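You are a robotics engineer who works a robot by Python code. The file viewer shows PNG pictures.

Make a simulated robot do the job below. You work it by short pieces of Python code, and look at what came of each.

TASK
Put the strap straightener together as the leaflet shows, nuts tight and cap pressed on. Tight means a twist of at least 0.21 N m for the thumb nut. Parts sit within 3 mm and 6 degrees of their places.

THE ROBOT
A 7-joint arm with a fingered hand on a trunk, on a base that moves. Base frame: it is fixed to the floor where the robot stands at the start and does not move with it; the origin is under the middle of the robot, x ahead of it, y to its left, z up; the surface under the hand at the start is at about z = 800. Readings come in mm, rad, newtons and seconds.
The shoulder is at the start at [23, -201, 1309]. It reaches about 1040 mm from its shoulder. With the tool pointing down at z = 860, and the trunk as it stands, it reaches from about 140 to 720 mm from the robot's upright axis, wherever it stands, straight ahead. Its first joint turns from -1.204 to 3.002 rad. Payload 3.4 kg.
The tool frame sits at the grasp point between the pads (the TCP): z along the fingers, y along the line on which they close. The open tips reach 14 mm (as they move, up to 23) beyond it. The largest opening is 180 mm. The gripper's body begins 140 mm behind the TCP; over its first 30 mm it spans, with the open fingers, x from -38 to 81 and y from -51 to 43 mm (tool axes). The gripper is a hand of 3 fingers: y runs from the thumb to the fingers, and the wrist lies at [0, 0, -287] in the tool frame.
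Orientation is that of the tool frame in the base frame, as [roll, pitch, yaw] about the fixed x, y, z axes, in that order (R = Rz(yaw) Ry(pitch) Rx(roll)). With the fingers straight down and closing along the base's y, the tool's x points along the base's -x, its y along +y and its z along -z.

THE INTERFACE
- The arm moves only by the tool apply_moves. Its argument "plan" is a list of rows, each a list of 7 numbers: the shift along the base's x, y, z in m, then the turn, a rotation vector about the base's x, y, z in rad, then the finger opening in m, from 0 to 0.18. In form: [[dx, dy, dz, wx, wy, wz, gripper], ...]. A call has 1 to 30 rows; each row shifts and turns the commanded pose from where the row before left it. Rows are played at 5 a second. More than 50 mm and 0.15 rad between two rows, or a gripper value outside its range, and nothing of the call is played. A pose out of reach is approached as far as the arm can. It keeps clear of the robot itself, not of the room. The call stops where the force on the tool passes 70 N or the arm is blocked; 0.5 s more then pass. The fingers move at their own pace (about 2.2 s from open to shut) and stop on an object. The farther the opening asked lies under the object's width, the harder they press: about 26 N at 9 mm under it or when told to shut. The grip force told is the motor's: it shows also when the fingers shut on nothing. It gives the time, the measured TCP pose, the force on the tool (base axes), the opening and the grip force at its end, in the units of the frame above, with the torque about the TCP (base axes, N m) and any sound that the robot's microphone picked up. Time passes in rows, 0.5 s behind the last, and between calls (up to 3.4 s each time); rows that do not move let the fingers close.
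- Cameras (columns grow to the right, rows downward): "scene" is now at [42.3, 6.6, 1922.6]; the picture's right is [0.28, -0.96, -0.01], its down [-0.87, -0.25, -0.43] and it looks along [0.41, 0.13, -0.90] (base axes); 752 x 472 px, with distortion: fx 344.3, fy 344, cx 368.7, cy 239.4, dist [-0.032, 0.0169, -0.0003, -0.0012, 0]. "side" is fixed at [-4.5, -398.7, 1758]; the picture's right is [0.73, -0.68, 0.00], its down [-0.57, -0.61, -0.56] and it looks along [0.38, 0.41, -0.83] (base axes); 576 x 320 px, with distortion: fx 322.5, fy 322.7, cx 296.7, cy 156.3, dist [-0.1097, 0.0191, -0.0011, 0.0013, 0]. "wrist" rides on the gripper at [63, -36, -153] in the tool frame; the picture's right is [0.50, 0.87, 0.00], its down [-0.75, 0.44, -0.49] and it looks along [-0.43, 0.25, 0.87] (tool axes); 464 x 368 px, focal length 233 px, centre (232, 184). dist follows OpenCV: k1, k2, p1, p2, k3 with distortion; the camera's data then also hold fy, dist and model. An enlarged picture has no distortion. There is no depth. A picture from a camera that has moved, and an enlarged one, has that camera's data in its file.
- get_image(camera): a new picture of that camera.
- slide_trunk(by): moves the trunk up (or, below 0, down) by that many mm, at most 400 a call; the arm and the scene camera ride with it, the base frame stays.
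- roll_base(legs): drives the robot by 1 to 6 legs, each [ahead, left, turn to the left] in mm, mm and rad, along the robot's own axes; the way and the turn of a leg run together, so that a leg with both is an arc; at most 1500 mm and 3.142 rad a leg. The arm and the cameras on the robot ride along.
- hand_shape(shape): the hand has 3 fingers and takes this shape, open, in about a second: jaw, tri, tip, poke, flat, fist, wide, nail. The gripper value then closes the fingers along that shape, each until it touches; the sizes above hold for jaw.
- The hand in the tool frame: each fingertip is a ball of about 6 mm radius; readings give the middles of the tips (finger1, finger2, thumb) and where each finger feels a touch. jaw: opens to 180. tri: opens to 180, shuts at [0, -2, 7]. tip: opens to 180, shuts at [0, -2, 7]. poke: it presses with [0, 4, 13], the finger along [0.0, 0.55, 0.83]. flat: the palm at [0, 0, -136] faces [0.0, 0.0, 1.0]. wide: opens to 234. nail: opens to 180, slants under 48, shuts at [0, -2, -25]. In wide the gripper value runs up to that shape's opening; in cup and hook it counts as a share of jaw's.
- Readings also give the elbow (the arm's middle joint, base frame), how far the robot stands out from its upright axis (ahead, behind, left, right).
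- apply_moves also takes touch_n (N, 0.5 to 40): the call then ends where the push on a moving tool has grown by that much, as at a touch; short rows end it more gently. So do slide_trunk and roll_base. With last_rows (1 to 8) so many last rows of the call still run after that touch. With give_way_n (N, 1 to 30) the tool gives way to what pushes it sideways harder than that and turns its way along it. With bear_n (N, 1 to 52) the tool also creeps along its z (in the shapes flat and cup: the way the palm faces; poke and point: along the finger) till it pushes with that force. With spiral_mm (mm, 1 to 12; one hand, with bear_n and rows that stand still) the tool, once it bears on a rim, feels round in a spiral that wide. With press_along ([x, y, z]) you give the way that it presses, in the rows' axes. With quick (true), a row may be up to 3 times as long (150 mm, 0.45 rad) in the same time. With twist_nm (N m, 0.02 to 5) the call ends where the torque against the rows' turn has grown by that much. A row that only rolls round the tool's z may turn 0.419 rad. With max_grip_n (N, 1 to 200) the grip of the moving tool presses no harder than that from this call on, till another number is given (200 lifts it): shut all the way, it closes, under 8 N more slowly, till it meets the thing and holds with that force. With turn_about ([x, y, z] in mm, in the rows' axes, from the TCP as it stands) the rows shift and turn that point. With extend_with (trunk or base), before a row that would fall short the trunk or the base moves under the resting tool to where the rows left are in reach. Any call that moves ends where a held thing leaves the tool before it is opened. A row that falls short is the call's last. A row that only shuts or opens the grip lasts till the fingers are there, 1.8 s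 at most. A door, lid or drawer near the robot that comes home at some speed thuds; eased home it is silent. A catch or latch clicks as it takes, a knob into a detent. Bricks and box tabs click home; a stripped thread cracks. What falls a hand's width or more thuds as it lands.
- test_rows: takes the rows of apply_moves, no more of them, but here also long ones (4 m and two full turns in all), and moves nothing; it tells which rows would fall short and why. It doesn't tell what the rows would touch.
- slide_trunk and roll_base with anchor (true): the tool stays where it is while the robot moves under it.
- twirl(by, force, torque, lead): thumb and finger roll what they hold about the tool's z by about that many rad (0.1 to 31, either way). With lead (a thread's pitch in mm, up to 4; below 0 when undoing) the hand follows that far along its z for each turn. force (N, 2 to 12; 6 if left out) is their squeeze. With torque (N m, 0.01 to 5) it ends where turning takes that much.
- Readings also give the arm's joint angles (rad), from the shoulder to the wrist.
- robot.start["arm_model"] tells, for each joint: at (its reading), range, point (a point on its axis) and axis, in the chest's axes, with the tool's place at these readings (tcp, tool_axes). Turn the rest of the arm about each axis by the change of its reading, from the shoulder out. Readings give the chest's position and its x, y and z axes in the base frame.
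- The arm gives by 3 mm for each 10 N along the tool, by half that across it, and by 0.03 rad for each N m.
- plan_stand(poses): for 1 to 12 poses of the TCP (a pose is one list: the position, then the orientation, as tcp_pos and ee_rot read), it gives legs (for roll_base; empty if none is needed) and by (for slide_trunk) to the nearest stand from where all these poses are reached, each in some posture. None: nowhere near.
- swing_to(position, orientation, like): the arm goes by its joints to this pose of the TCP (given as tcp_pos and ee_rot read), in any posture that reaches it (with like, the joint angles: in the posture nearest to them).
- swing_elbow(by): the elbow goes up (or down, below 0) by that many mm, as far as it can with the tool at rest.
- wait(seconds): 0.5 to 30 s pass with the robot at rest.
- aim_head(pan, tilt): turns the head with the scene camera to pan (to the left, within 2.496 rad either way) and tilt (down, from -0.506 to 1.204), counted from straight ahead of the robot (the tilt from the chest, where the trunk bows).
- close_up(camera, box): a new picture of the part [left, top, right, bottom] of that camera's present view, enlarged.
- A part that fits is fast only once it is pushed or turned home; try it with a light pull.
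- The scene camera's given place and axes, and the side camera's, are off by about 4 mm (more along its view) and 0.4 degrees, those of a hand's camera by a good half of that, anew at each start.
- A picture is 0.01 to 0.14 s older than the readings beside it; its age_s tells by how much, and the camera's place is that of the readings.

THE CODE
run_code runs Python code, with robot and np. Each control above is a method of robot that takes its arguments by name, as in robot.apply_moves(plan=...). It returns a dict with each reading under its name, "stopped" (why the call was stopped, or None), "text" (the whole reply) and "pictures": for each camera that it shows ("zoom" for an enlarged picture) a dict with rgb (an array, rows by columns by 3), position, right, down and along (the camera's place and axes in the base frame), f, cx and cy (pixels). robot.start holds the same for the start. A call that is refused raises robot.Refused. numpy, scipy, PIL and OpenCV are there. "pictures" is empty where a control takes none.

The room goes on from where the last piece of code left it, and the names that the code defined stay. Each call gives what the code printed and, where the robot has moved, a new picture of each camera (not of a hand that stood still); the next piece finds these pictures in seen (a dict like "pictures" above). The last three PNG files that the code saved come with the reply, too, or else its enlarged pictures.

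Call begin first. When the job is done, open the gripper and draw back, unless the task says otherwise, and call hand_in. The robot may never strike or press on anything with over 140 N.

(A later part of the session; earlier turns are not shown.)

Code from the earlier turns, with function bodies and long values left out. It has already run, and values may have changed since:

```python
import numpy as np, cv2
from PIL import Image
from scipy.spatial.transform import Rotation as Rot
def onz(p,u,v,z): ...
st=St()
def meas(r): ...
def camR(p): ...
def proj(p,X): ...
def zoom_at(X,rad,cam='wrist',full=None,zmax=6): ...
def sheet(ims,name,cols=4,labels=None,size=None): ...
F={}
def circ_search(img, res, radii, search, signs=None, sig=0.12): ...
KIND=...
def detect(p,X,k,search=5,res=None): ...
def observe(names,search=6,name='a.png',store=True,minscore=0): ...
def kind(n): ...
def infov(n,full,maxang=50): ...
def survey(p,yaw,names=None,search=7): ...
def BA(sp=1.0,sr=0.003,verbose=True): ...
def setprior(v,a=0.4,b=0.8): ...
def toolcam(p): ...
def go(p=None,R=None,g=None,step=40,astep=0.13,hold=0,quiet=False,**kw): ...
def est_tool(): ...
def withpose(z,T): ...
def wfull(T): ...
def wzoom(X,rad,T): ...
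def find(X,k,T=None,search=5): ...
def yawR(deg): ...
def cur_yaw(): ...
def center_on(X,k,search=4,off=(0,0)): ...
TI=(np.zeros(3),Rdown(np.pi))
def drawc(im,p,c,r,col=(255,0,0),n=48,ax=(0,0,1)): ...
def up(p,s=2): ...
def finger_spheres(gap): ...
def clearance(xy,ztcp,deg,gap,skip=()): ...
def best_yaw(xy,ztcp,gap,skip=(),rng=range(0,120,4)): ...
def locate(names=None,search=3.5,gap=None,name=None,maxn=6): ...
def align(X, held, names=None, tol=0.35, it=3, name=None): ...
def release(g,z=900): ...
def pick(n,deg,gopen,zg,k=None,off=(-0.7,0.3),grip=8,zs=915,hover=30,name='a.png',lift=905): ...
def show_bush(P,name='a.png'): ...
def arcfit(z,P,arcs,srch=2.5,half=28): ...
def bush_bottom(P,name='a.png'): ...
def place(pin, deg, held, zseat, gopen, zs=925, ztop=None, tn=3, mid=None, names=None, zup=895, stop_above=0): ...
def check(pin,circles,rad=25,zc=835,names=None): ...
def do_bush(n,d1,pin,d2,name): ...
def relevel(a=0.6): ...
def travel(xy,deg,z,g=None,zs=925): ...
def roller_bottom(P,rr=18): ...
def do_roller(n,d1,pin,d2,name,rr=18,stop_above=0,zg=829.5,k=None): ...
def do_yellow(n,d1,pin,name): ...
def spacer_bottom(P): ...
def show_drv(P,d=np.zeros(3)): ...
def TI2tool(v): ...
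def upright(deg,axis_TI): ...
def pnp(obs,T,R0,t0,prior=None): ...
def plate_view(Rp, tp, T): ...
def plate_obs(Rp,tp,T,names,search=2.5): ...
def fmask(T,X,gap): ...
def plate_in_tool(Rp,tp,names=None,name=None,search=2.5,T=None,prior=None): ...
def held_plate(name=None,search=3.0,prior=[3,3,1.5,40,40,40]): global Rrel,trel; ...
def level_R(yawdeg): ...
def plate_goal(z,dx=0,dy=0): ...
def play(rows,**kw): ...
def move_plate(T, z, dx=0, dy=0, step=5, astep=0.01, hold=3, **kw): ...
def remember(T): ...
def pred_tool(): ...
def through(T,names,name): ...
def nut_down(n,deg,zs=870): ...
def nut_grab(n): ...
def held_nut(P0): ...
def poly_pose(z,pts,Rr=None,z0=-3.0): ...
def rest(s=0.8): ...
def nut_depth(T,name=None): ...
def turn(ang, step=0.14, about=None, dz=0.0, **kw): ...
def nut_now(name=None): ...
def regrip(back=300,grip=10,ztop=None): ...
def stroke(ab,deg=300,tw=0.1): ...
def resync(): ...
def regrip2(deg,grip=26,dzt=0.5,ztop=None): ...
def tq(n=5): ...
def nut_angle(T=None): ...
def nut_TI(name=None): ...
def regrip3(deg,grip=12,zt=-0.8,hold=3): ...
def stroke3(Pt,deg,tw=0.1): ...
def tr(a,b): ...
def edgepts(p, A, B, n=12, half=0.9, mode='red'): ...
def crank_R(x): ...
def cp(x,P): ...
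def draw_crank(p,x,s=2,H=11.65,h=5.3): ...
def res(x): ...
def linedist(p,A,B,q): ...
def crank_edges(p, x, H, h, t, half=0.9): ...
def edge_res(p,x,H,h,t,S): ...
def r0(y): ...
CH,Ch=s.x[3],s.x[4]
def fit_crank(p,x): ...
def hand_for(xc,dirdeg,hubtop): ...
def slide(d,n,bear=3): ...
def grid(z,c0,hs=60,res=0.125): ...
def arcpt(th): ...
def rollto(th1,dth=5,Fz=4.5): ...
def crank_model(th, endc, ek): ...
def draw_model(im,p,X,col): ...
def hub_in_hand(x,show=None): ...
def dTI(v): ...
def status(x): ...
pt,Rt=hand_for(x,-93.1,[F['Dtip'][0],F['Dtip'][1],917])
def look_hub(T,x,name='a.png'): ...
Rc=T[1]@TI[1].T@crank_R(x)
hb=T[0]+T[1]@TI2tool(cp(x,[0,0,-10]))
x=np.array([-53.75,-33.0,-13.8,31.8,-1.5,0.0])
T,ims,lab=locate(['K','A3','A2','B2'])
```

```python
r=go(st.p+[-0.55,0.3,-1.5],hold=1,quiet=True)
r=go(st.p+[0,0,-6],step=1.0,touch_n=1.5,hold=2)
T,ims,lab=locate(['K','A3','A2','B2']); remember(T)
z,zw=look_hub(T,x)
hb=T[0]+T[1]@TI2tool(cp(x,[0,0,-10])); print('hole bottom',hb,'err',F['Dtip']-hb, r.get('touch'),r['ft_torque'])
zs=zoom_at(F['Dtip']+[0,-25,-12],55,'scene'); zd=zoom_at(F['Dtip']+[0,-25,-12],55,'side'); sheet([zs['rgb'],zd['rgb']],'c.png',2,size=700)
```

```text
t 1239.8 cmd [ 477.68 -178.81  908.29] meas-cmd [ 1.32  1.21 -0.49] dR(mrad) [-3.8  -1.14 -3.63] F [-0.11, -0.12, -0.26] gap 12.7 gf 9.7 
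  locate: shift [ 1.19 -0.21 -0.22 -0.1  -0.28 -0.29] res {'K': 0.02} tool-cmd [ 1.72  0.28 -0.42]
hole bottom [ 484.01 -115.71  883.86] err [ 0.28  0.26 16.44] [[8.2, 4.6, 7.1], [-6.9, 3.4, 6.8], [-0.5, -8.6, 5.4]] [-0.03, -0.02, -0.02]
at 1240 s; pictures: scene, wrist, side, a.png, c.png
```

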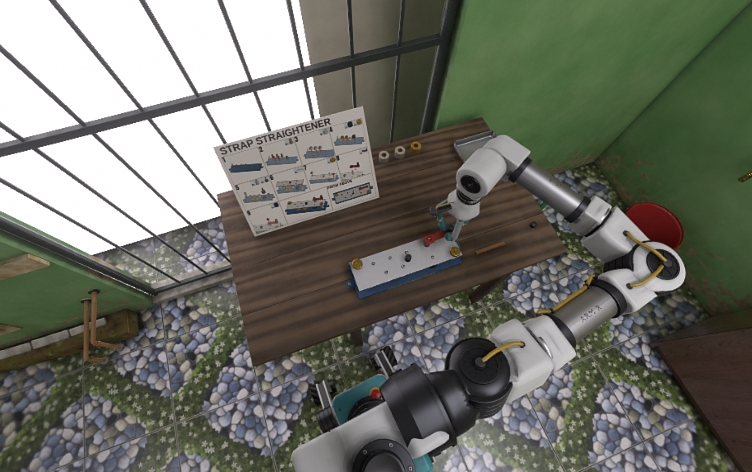

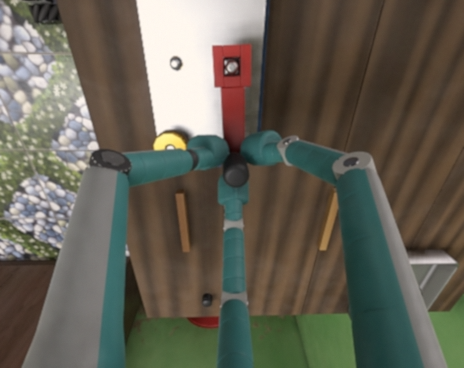

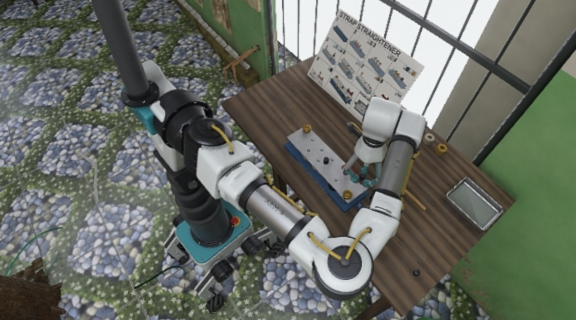

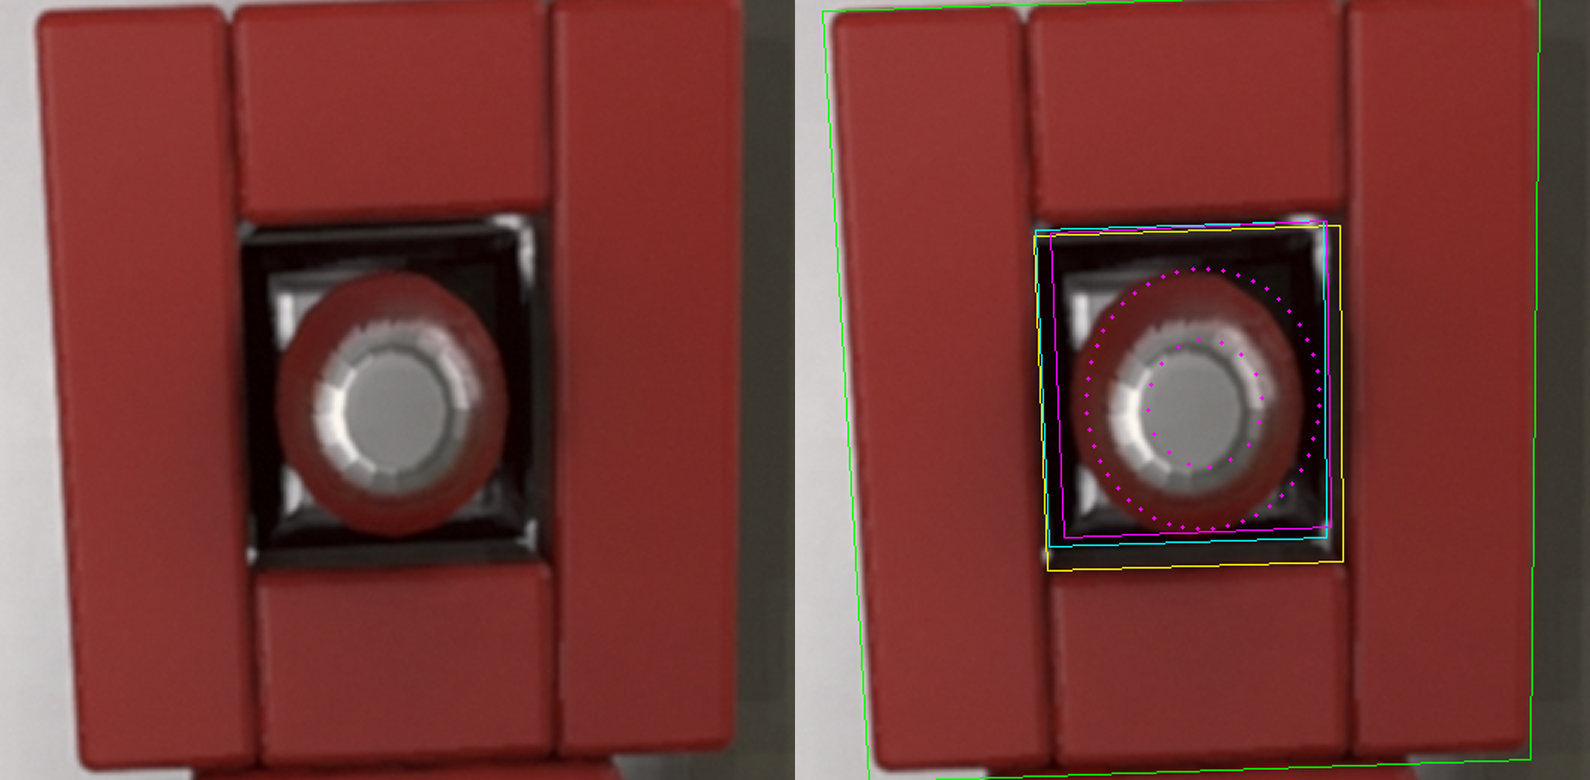

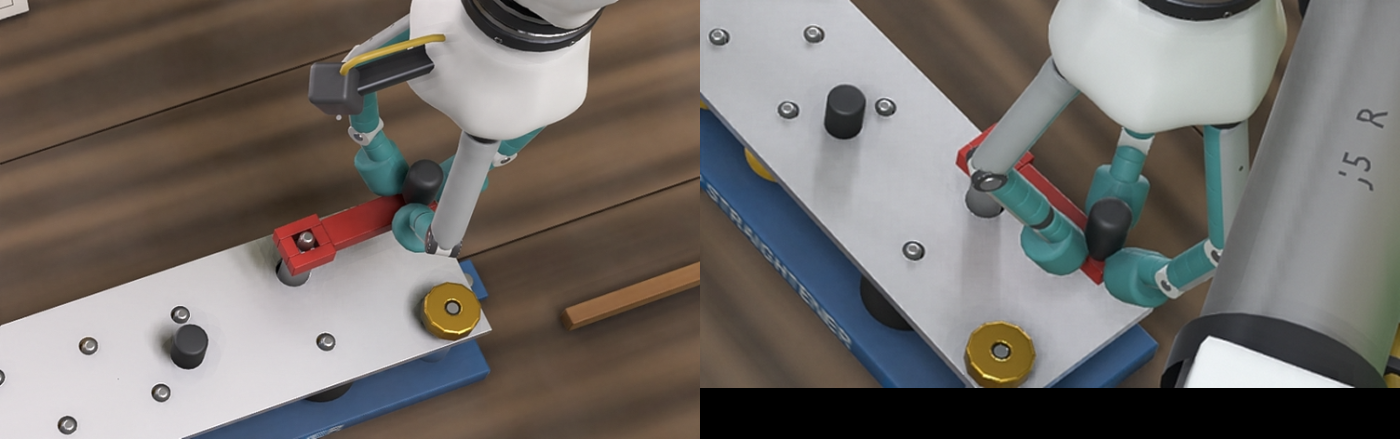

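```python
r=go(st.p+[0,0,-8],step=0.8,touch_n=1.3,hold=2)
r=rest(0.6)
T,ims,lab=locate(['K','A3','A2','B2']); remember(T)
z,zw=look_hub(T,x)
hb=T[0]+T[1]@TI2tool(cp(x,[0,0,-10])); print('hole bottom',hb,'err',F['Dtip']-hb, r.get('touch'),r['ft_torque'])
zs=zoom_at(F['Dtip']+[0,-25,-12],55,'scene'); zd=zoom_at(F['Dtip']+[0,-25,-12],55,'side'); sheet([zs['rgb'],zd['rgb']],'c.png',2,size=700)
```

```text
t 1242.4 cmd [ 477.68 -178.81  900.29] meas-cmd [ 2.22 -0.29 -1.09] dR(mrad) [-2.17 -2.3  -3.63] F [0.14, 0.08, 0.14] gap 12.7 gf 9.7 
  rest t 1243.0 pos [479.9, -179.1, 899.2] F [0.2, 0.02, 0.53] Tq [0.03, -0.01, 0.0] gap 12.7 gf 9.7
  locate: shift [ 0.48  0.09 -0.1  -0.01 -0.1  -0.14] res {'K': 0.01} tool-cmd [ 1.37 -0.02 -0.53]
hole bottom [ 483.67 -115.98  875.84] err [ 0.62  0.52 24.46] [[8.3, 4.6, 8.7], [-7.0, 4.3, 5.5], [-0.5, -8.3, 5.6]] [0.03, -0.01, 0.0]
at 1243 s; pictures: scene, wrist, side, a.png, c.png
```

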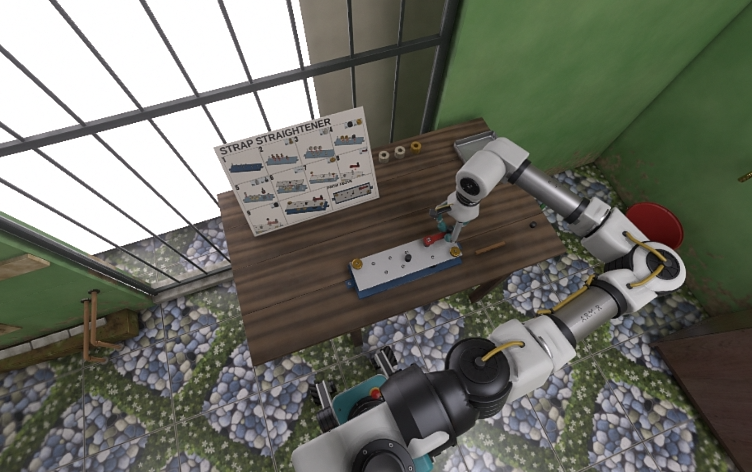

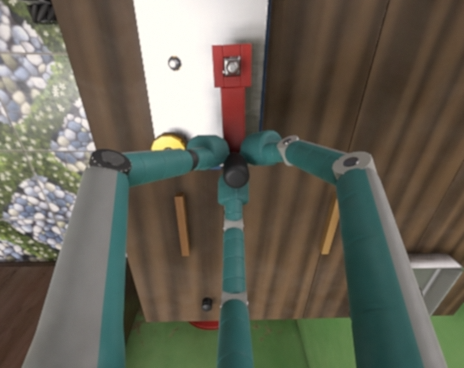

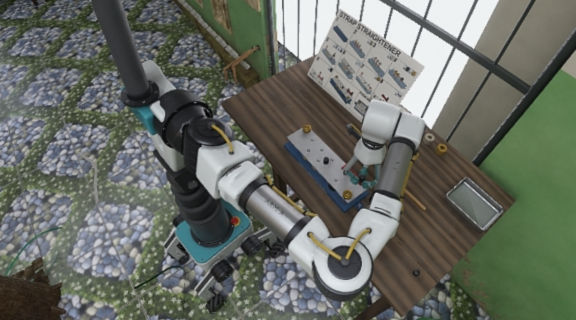

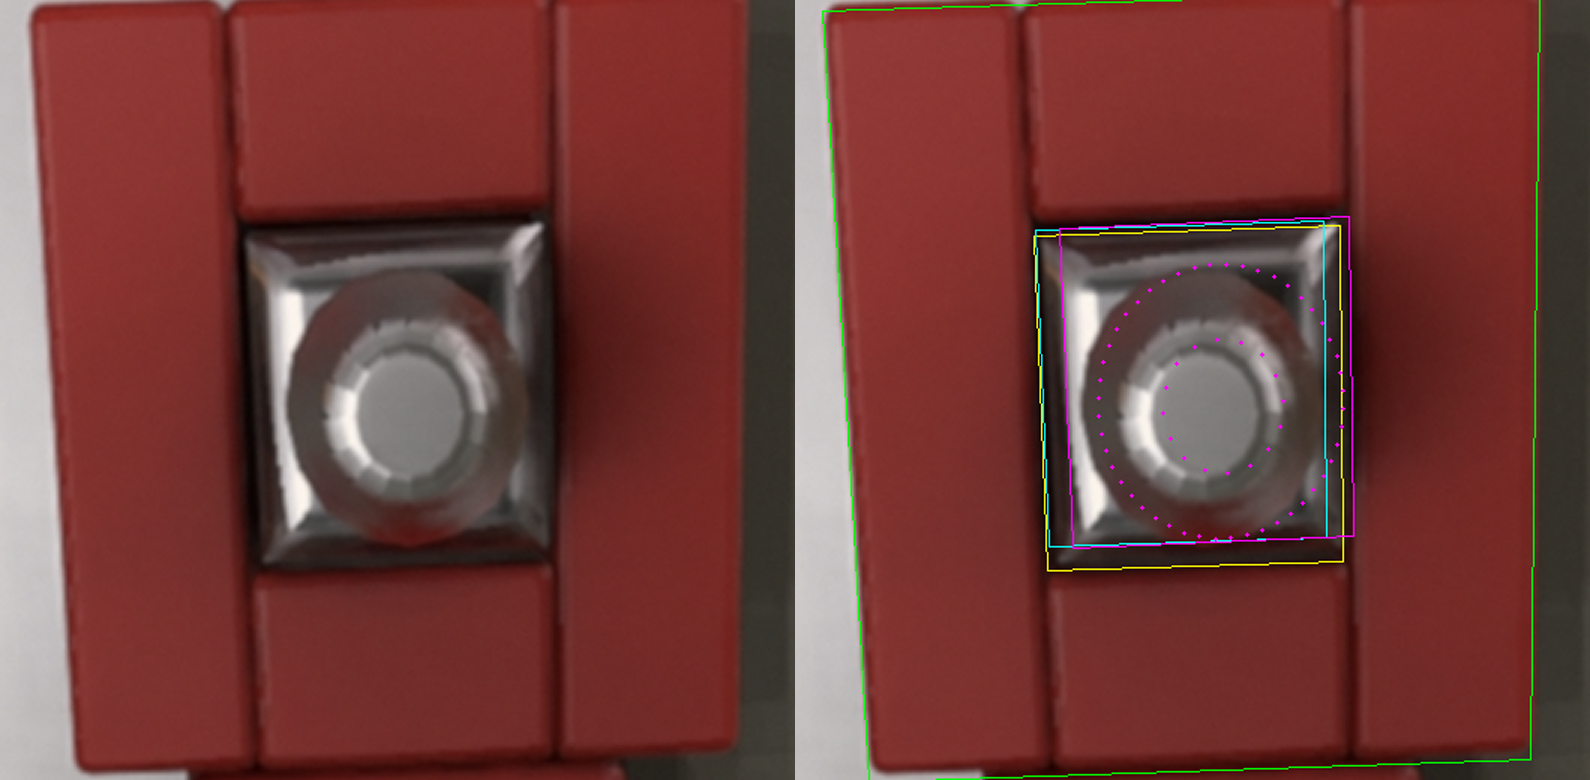

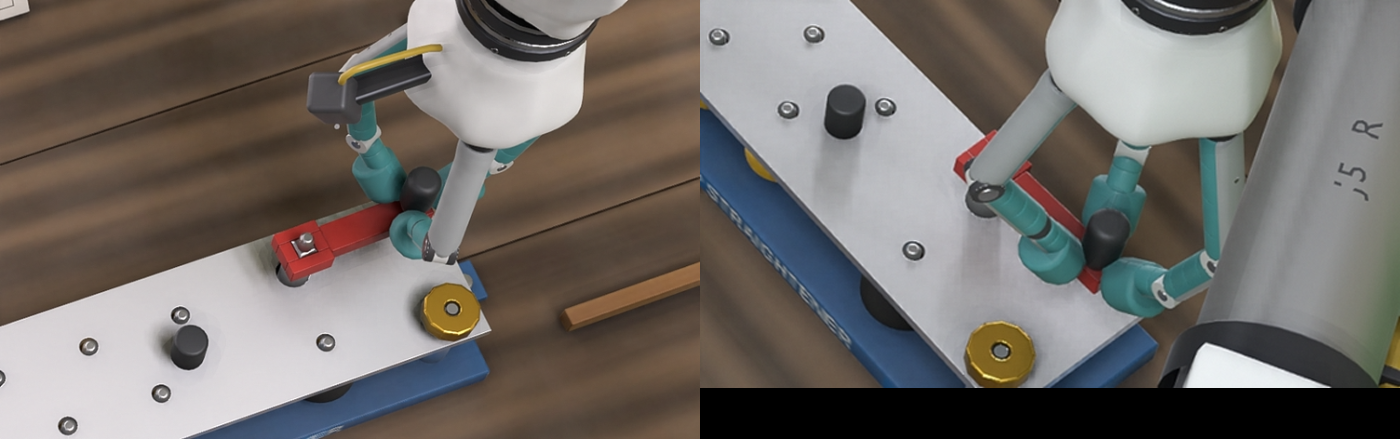

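```python
Rc=T[1]@TI[1].T@crank_R(x); print('crank axes',Rot.from_matrix(Rc).as_euler('xyz',degrees=True))
da=-95.74-Rot.from_matrix(Rc).as_euler('xyz',degrees=True)[2]; print(da)
Rz=Rot.from_euler('z',da,degrees=True).as_matrix()
ab=T[1]@TI2tool(cp(x,[0,0,0])); ab[2]=0
r=go(st.p+ab-Rz@ab+[0,0,1.2],Rz@st.R,step=0.8,astep=0.012,hold=2,touch_n=4)
r=go(g=0.036,hold=3)
r=go(st.p+[0,0,50],step=6,touch_n=3,hold=2)
T,ims,lab=locate(['K','A3','A2','B2','Dtip']); remember(T)
c0=np.array([478,-145,887.5]); zw=wzoom(c0,55,T); Image.fromarray(grid(zw,c0,50,0.11)).save('a.png')
zs=zoom_at(F['Dtip']+[0,-25,-12],55,'scene'); zd=zoom_at(F['Dtip']+[0,-25,-12],55,'side'); sheet([zs['rgb'],zd['rgb']],'c.png',2,size=700)
```

```text
crank axes [  0.12  -0.12 -93.58]
-2.164754633135189
 t 1244.4 cmd [ 475.31 -178.59  901.49] meas-cmd [2.69 0.69 0.81] dR(mrad) [-0.43  0.17 -2.81] F [-0.02, -0.66, -0.09] gap 12.7 gf 10.2 
 t 1246.4 cmd [ 475.31 -178.59  901.49] meas-cmd [2.79 0.69 0.81] dR(mrad) [-0.43  0.17 -2.81] F [0.26, 0.06, 0.21] gap 36.2 gf 0.1 
 t 1248.9 cmd [ 475.31 -178.59  951.49] meas-cmd [ 2.79 -0.31  0.61] dR(mrad) [-0.43  0.17 -2.81] F [0.02, 0.05, -0.34] gap 36.2 gf 0.0 
  locate: shift [ 1.18  0.72  1.   -0.38  1.04  0.64] res {'Dtip': 0.18, 'K': 0.14} tool-cmd [2.3  0.6  1.25]
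at 1249 s; pictures: scene, wrist, side, a.png, c.png
```

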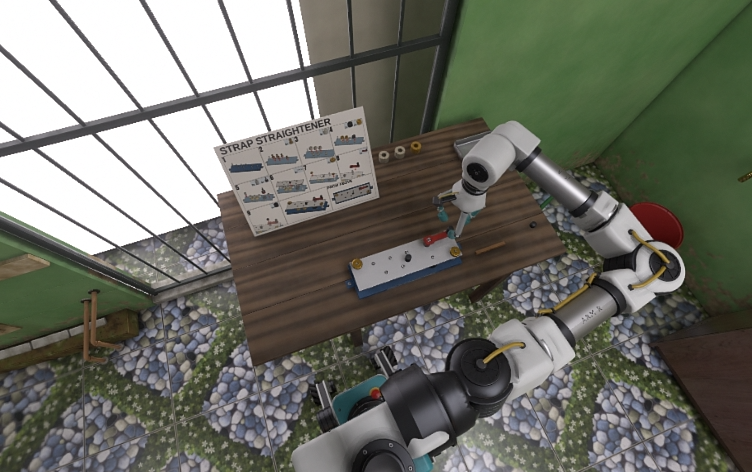

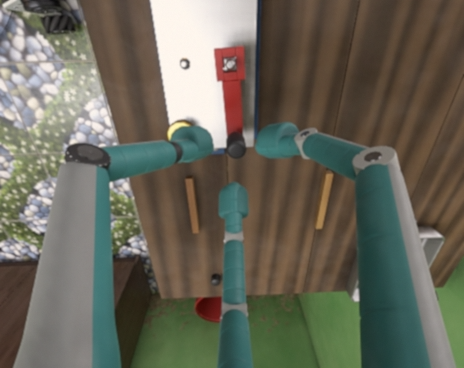

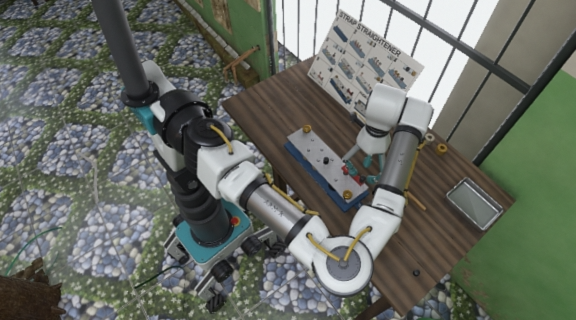

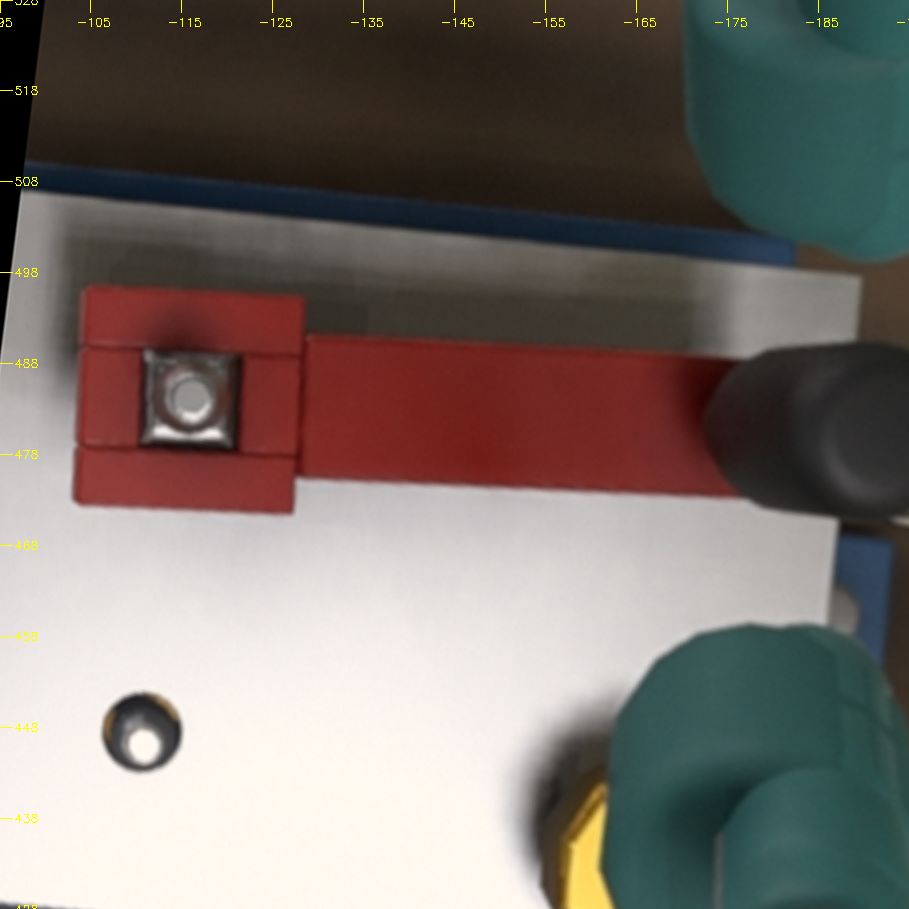

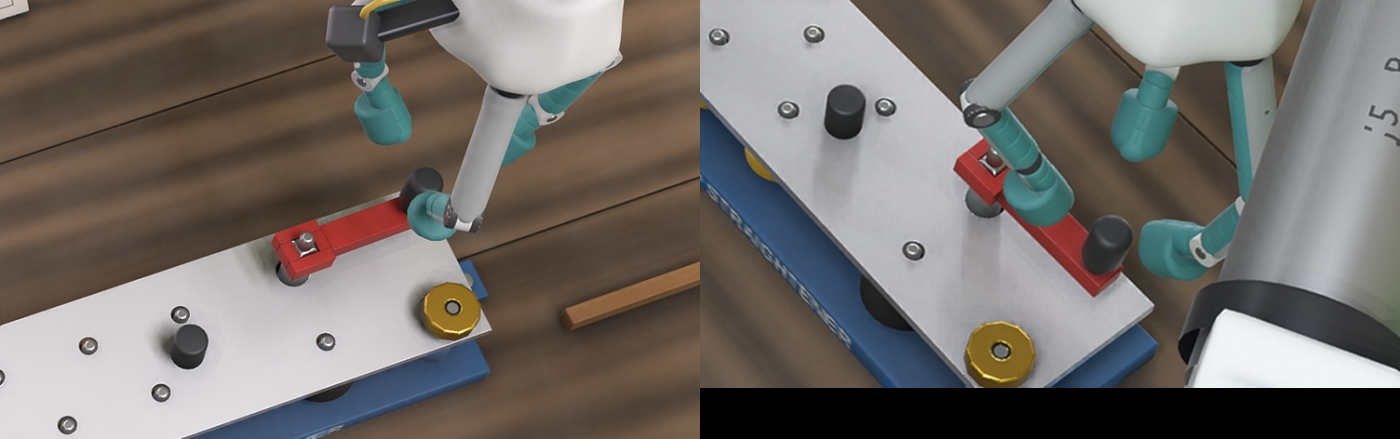

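```python
print(robot.test_rows(plan=[[(409.9-st.p[0])/1000,(-475.3-st.p[1])/1000,0,0,0,0,0.036],[0,0,-0.135,0,0,0,0.036]])['text'])
r=travel([410,-540],234,880,g=0.04,zs=950); print(r['joint angles'])
T1=est_tool(); z1=wzoom(F['cap']-[0,0,5],14,T1)
r=go([409.9,-475.3,850],step=15,hold=3)
T2=est_tool(); z2=wzoom(F['cap']-[0,0,5],14,T2)
sheet([up(z1,1.7),up(z2,1.7)],'a.png',2); print(z1['position'],z2['position'])
zs=zoom_at(F['cap'],20,'scene'); zd=zoom_at(F['cap'],20,'side'); sheet([zs['rgb'],zd['rgb']],'c.png',2,size=700)
```

```text
every row is in reach
fingertips at the last pose, as now bent (base frame): [[434.0, -465.0, 810.0], [409.0, -498.0, 809.0], [393.0, -460.0, 809.0]]
 t 1252.8 cmd [ 410. -540.  880.] meas-cmd [12.7 58.9  0.2] dR(mrad) [-2.28 -6.5  -6.48] F [-0.08, 0.11, -0.23] gap 40.4 gf 0.1 
[1.381, 1.785, -1.375, 1.293, -1.497, 1.499, -2.99]
 t 1254.5 cmd [ 409.9 -475.3  850. ] meas-cmd [11.4 58.9 -0.7] dR(mrad) [-2.28 -6.5  -6.48] F [-0.2, 0.05, -0.27] gap 40.4 gf 0.2 
[ 420.24 -445.33 1031.42] [ 419.62 -380.63 1001.06]
at 1255 s; pictures: scene, wrist, side, a.png, c.png
```

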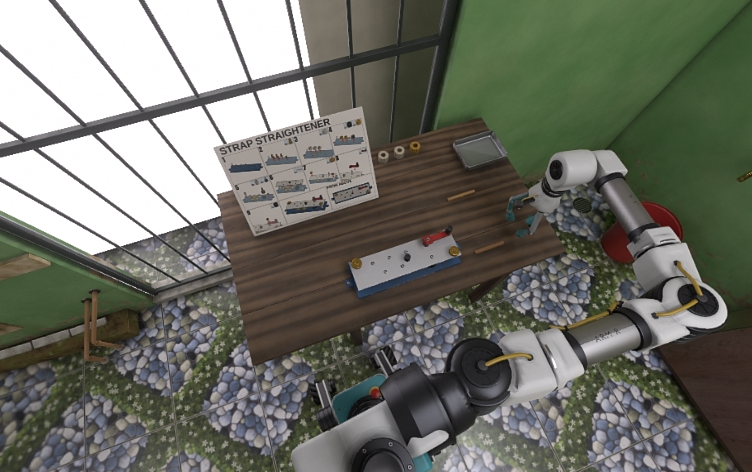

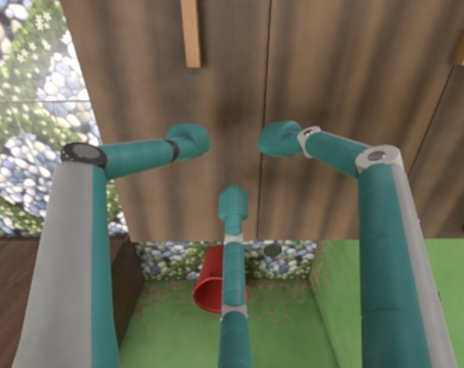

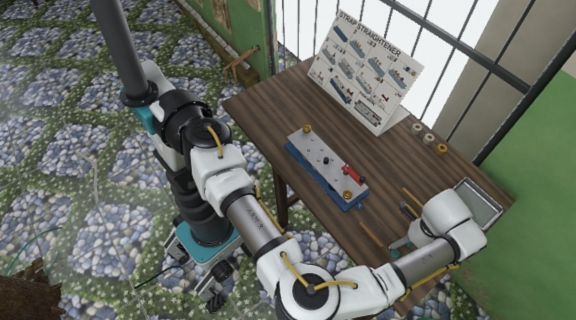

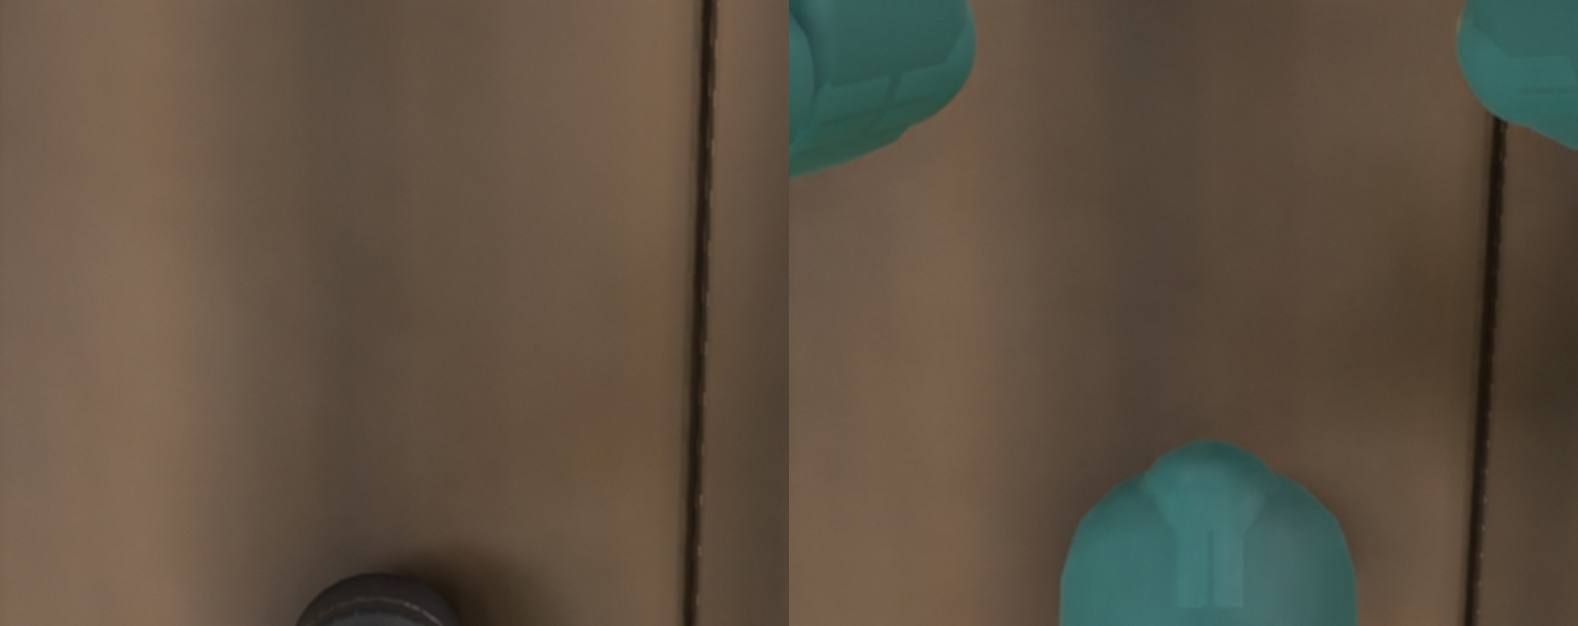

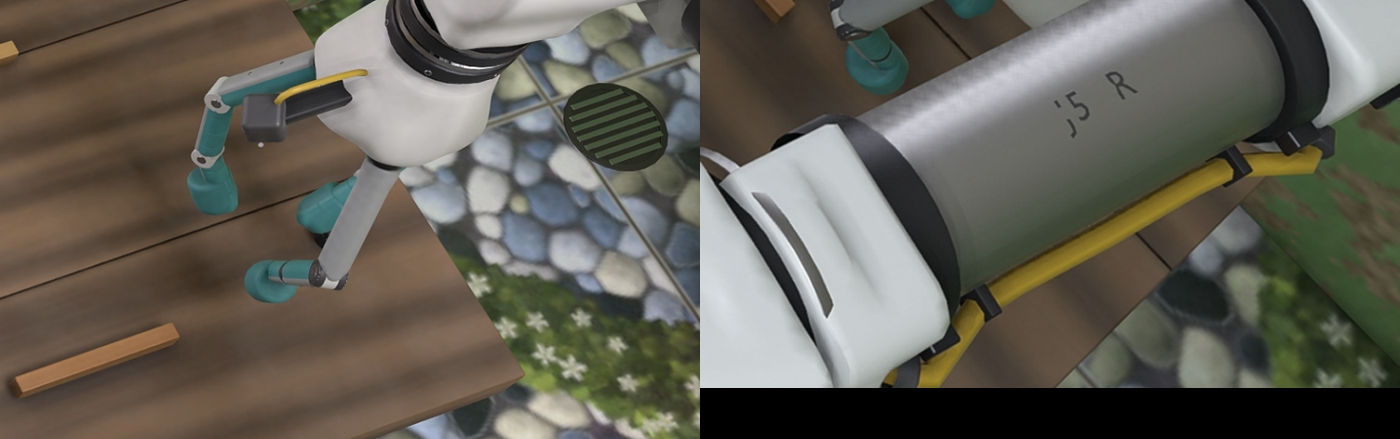

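```python
resync()
r=go([st.p[0],st.p[1],880],yawR(200),step=15,astep=0.1,hold=1)
r=go([440,-515,875],step=20,hold=3); print(r['joint angles'])
assert np.linalg.norm(meas(r)[0]-st.p)<6
T1=est_tool(); z1=wzoom(F['cap']-[0,0,5],14,T1)
r=go([409.9,-475.3,845],step=12,hold=3)
T2=est_tool(); z2=wzoom(F['cap']-[0,0,5],14,T2)
sheet([up(z1,1.7),up(z2,1.7)],'a.png',2); print(z1['position'],z2['position'])
```

```text
t 1256.2 cmd [ 421.3 -416.4  880. ] meas-cmd [0.6 2.4 1.2] dR(mrad) [-0.56 -0.2  -6.07] F [-0.4, -0.2, -0.7] gap 40.4 gf 0.1 
 t 1258.1 cmd [ 440. -515.  875.] meas-cmd [0.1 2.5 1.4] dR(mrad) [ 2.78 -0.06 -5.06] F [0.16, -0.47, -0.11] gap 40.4 gf 0.1 
[1.381, 1.698, -1.356, 1.121, -1.517, 1.522, -2.489]
 t 1259.8 cmd [ 409.9 -475.3  845. ] meas-cmd [ 1.1  0.2 -1. ] dR(mrad) [ 0.9  -0.74 -5.07] F [-0.31, 0.01, -0.33] gap 40.4 gf 0.0 
[ 484.51 -458.89 1027.13] [ 454.72 -419.88  996.11]
at 1260 s; pictures: scene, wrist, side, a.png
```

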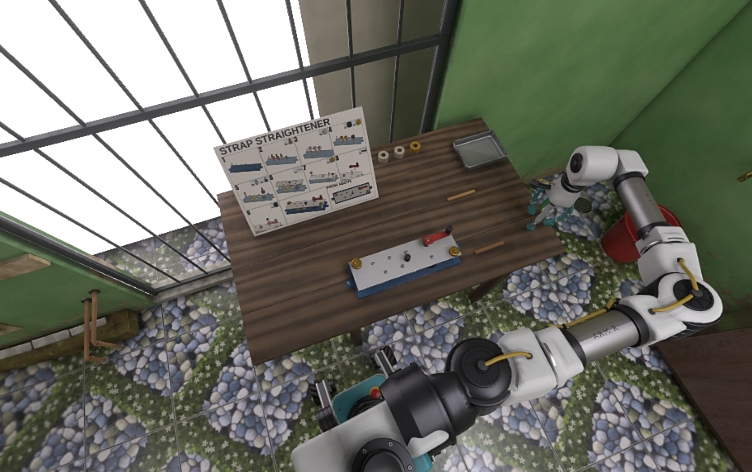

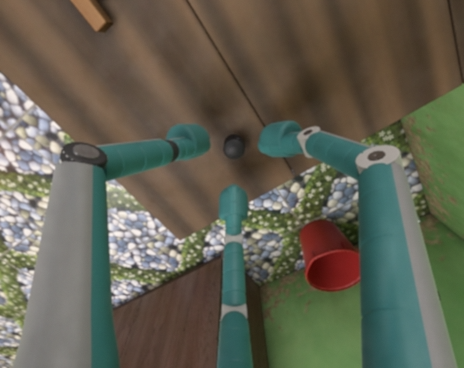

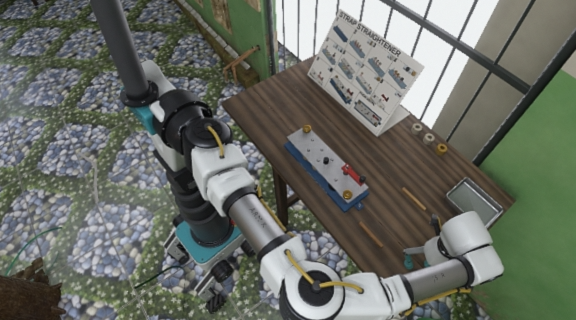

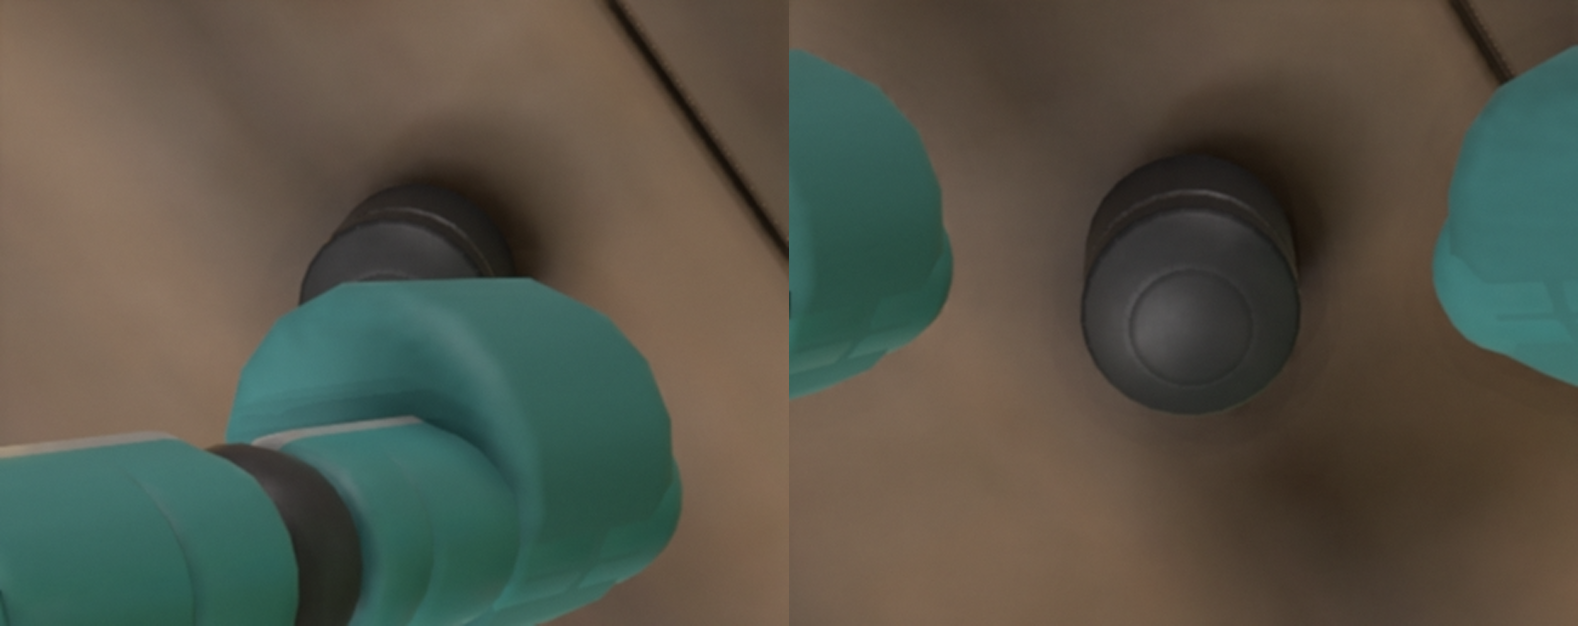

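```python
c1=onz(z2,((1082+1301)/2-789)/1.7,(208+414)/2/1.7,815.2); print(c1)
im=up(z2,2)
for zz,rr,col in((801,9,(0,255,0)),(815.2,9,(255,0,0)),(818.8,5,(255,255,0))): drawc(im,z2,[c1[0],c1[1],zz],rr,col,32)
F['cap']=c1; KIND['cap']=([9.0],[0])
d,e,im1,z=center_on(F['cap'],'cap',3,(1.0,0.9))
r=go(st.p+d,g=0.034,hold=2,quiet=True)
r=go([st.p[0],st.p[1],817],step=5,touch_n=3,hold=2)
d,e,im2,z=center_on(F['cap'],'cap',3,(1.0,0.9)); print(d)
sheet([im,im1,im2,z['rgb']],'a.png',2,size=600)
```

```text
[ 411.77 -474.03  815.2 ]
  part in tool [ 1.45 -0.55 29.4 ] scale 0.981 score 1.7
 t 1262.8 cmd [ 409.83 -473.78  817.  ] meas-cmd [ 1.27 -0.92 -1.2 ] dR(mrad) [ 0.9  -0.74 -5.07] F [0.22, -0.04, 0.2] gap 33.1 gf 0.0 
  part in tool [ 1.   -0.13  1.32] scale 0.988 score 1.8
[-0.34  0.97  0.  ]
at 1263 s; pictures: scene, wrist, side, a.png
```

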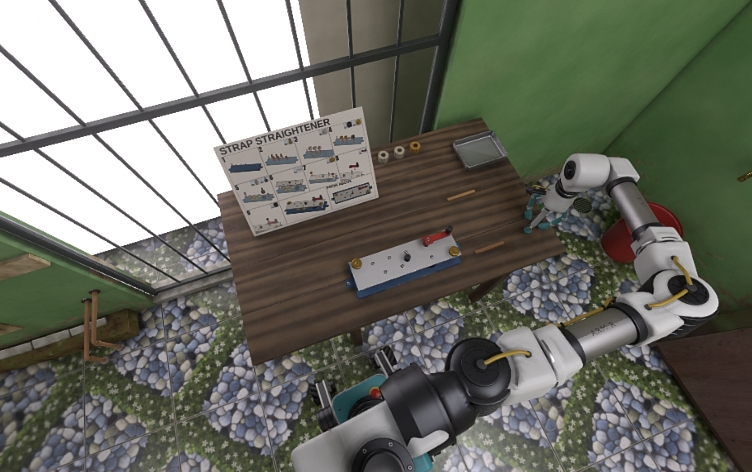

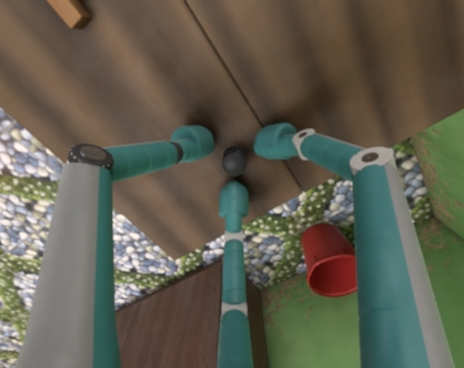

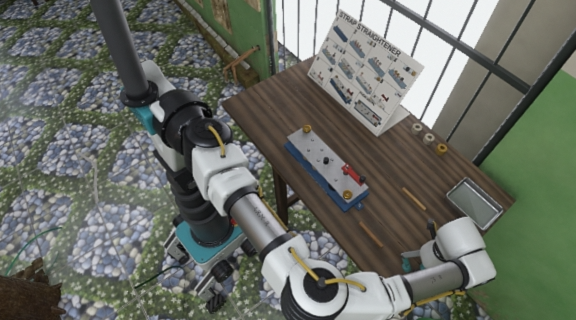

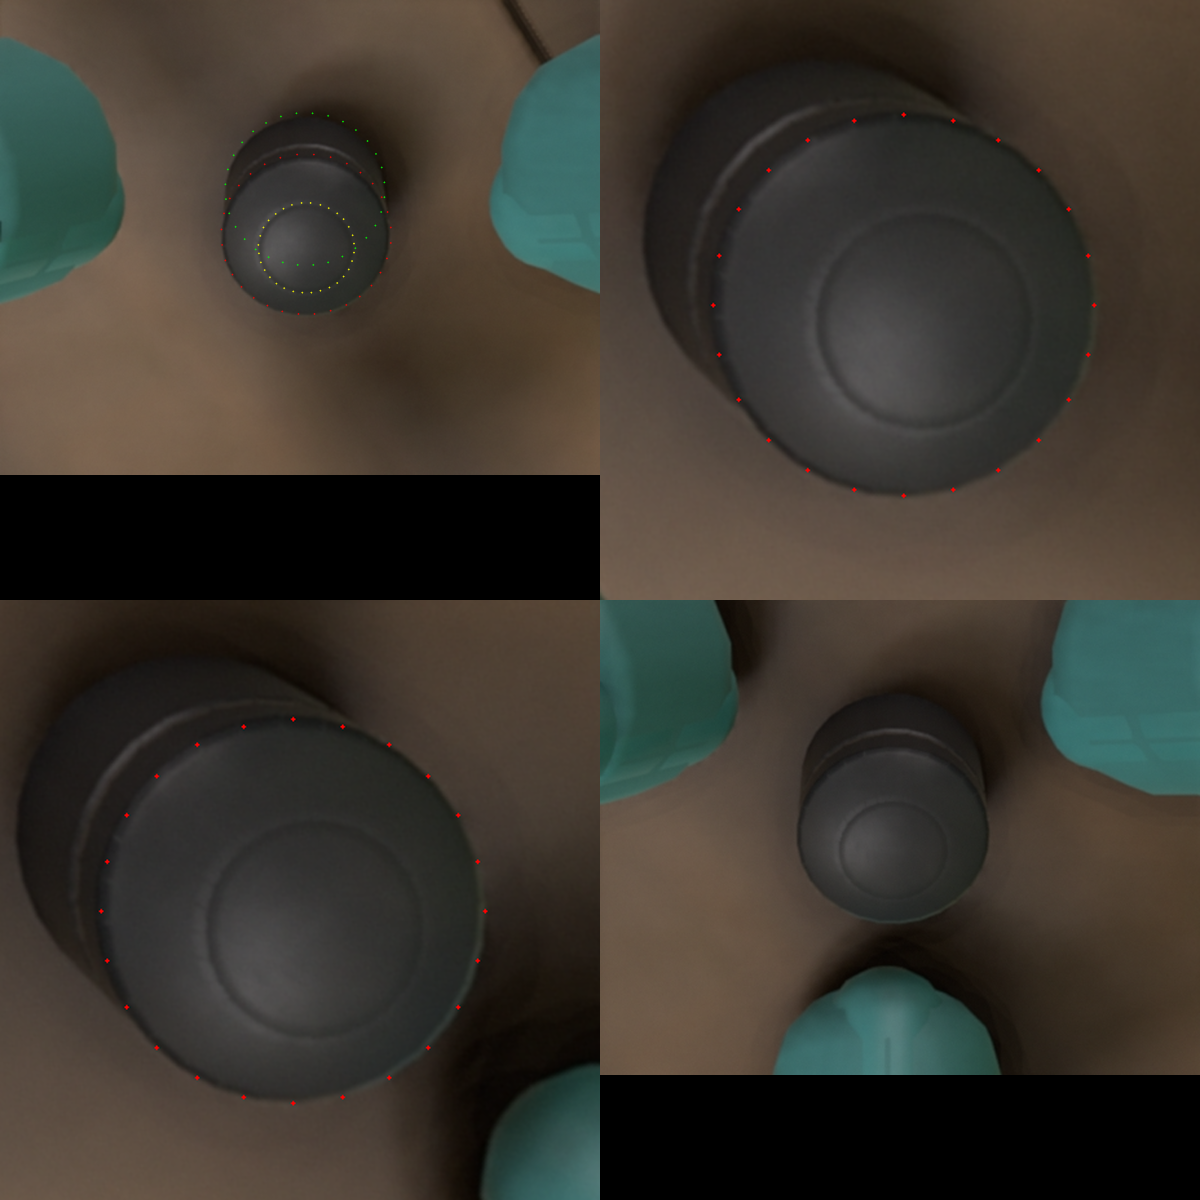

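```python
r=go(st.p+d*0.7,hold=2,quiet=True)
def cap_pose(P):
    P1,sc,s,im,z=find(P,'cap',TI,3)
    P2,sc2,s2,im2=detect(z,P1+[0,0,3.6],([5.0],[0]),1.5)
    print('  rim',P1,'sc %.3f s %.1f'%(sc,s),'ring-rim',P2-P1,'sc %.3f s %.1f'%(sc2,s2))
    return P1,P2,z
T=est_tool(); P0,Q0,zc0=cap_pose(TI2tool(T[1].T@(F['cap']-T[0])))
r=go(g=0.0,hold=3,max_grip_n=5); print(r.get('touch'), r['fingertips'])
r=go(hold=2,max_grip_n=9); print(r.get('touch'), r['fingertips'])
r=go(st.p+[0,0,6],step=3,hold=4); print(r.get('touch'), r['fingertips'])
P1,Q1,zc1=cap_pose(P0)
def drawcap(z,P,ax=(0,0,1),s=1.7):
    im=up(z,s); ax=np.array(ax,float)
    drawc(im,z,P-14.2*ax,8.95,(0,255,0),32,ax); drawc(im,z,P,8.9,(255,0,0),32,ax); drawc(im,z,P+3.6*ax,5,(255,255,0),24,ax); return im
sheet([drawcap(zc0,P0),drawcap(zc1,P1)],'a.png',2)
```

```text
rim [-0.61  1.06 -1.08] sc 0.988 s 2.0 ring-rim [1.49 0.91 3.6 ] sc 1.085 s 1.1
 t 1265.3 cmd [ 409.59 -473.1   817.  ] meas-cmd [ 1.11  0.6  -1.8 ] dR(mrad) [ 0.9  -0.74 -5.07] F [-0.18, -0.24, 0.11] gap 13.7 gf 5.5 
[[5.6, 4.0, 6.4], [-9.0, 5.1, 5.7], [-1.1, -6.3, 5.9]] [[9.6, 5.6, 7.2], [-13.1, 8.2, 7.6], [0.4, -11.0, 6.5]]
 t 1266.0 cmd [ 409.59 -473.1   817.  ] meas-cmd [ 1.11  0.6  -1.8 ] dR(mrad) [ 0.9  -0.74 -5.07] F [0.05, 0.38, -0.16] gap 13.6 gf 8.9 
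[[5.8, 4.7, 5.9], [-8.5, 6.1, 5.4], [-0.8, -6.9, 6.0]] [[9.6, 5.6, 7.2], [-12.0, 8.3, 6.7], [0.3, -10.7, 5.9]]
 t 1267.3 cmd [ 409.59 -473.1   823.  ] meas-cmd [ 3.41  1.7  -1.1 ] dR(mrad) [ 0.9  -0.74 -5.07] F [0.14, -0.03, -0.04] gap 13.6 gf 9.1 
[[6.0, 5.3, 5.8], [-9.2, 6.6, 6.3], [-1.2, -7.6, 5.1]] [[9.6, 5.6, 7.2], [-13.2, 7.4, 6.3], [0.3, -10.7, 5.9]]
  rim [ 1.62  2.2  -1.08] sc 1.003 s 2.0 ring-rim [-0.24 -0.17  3.6 ] sc 0.994 s 1.1
at 1267 s; pictures: scene, wrist, side, a.png
```

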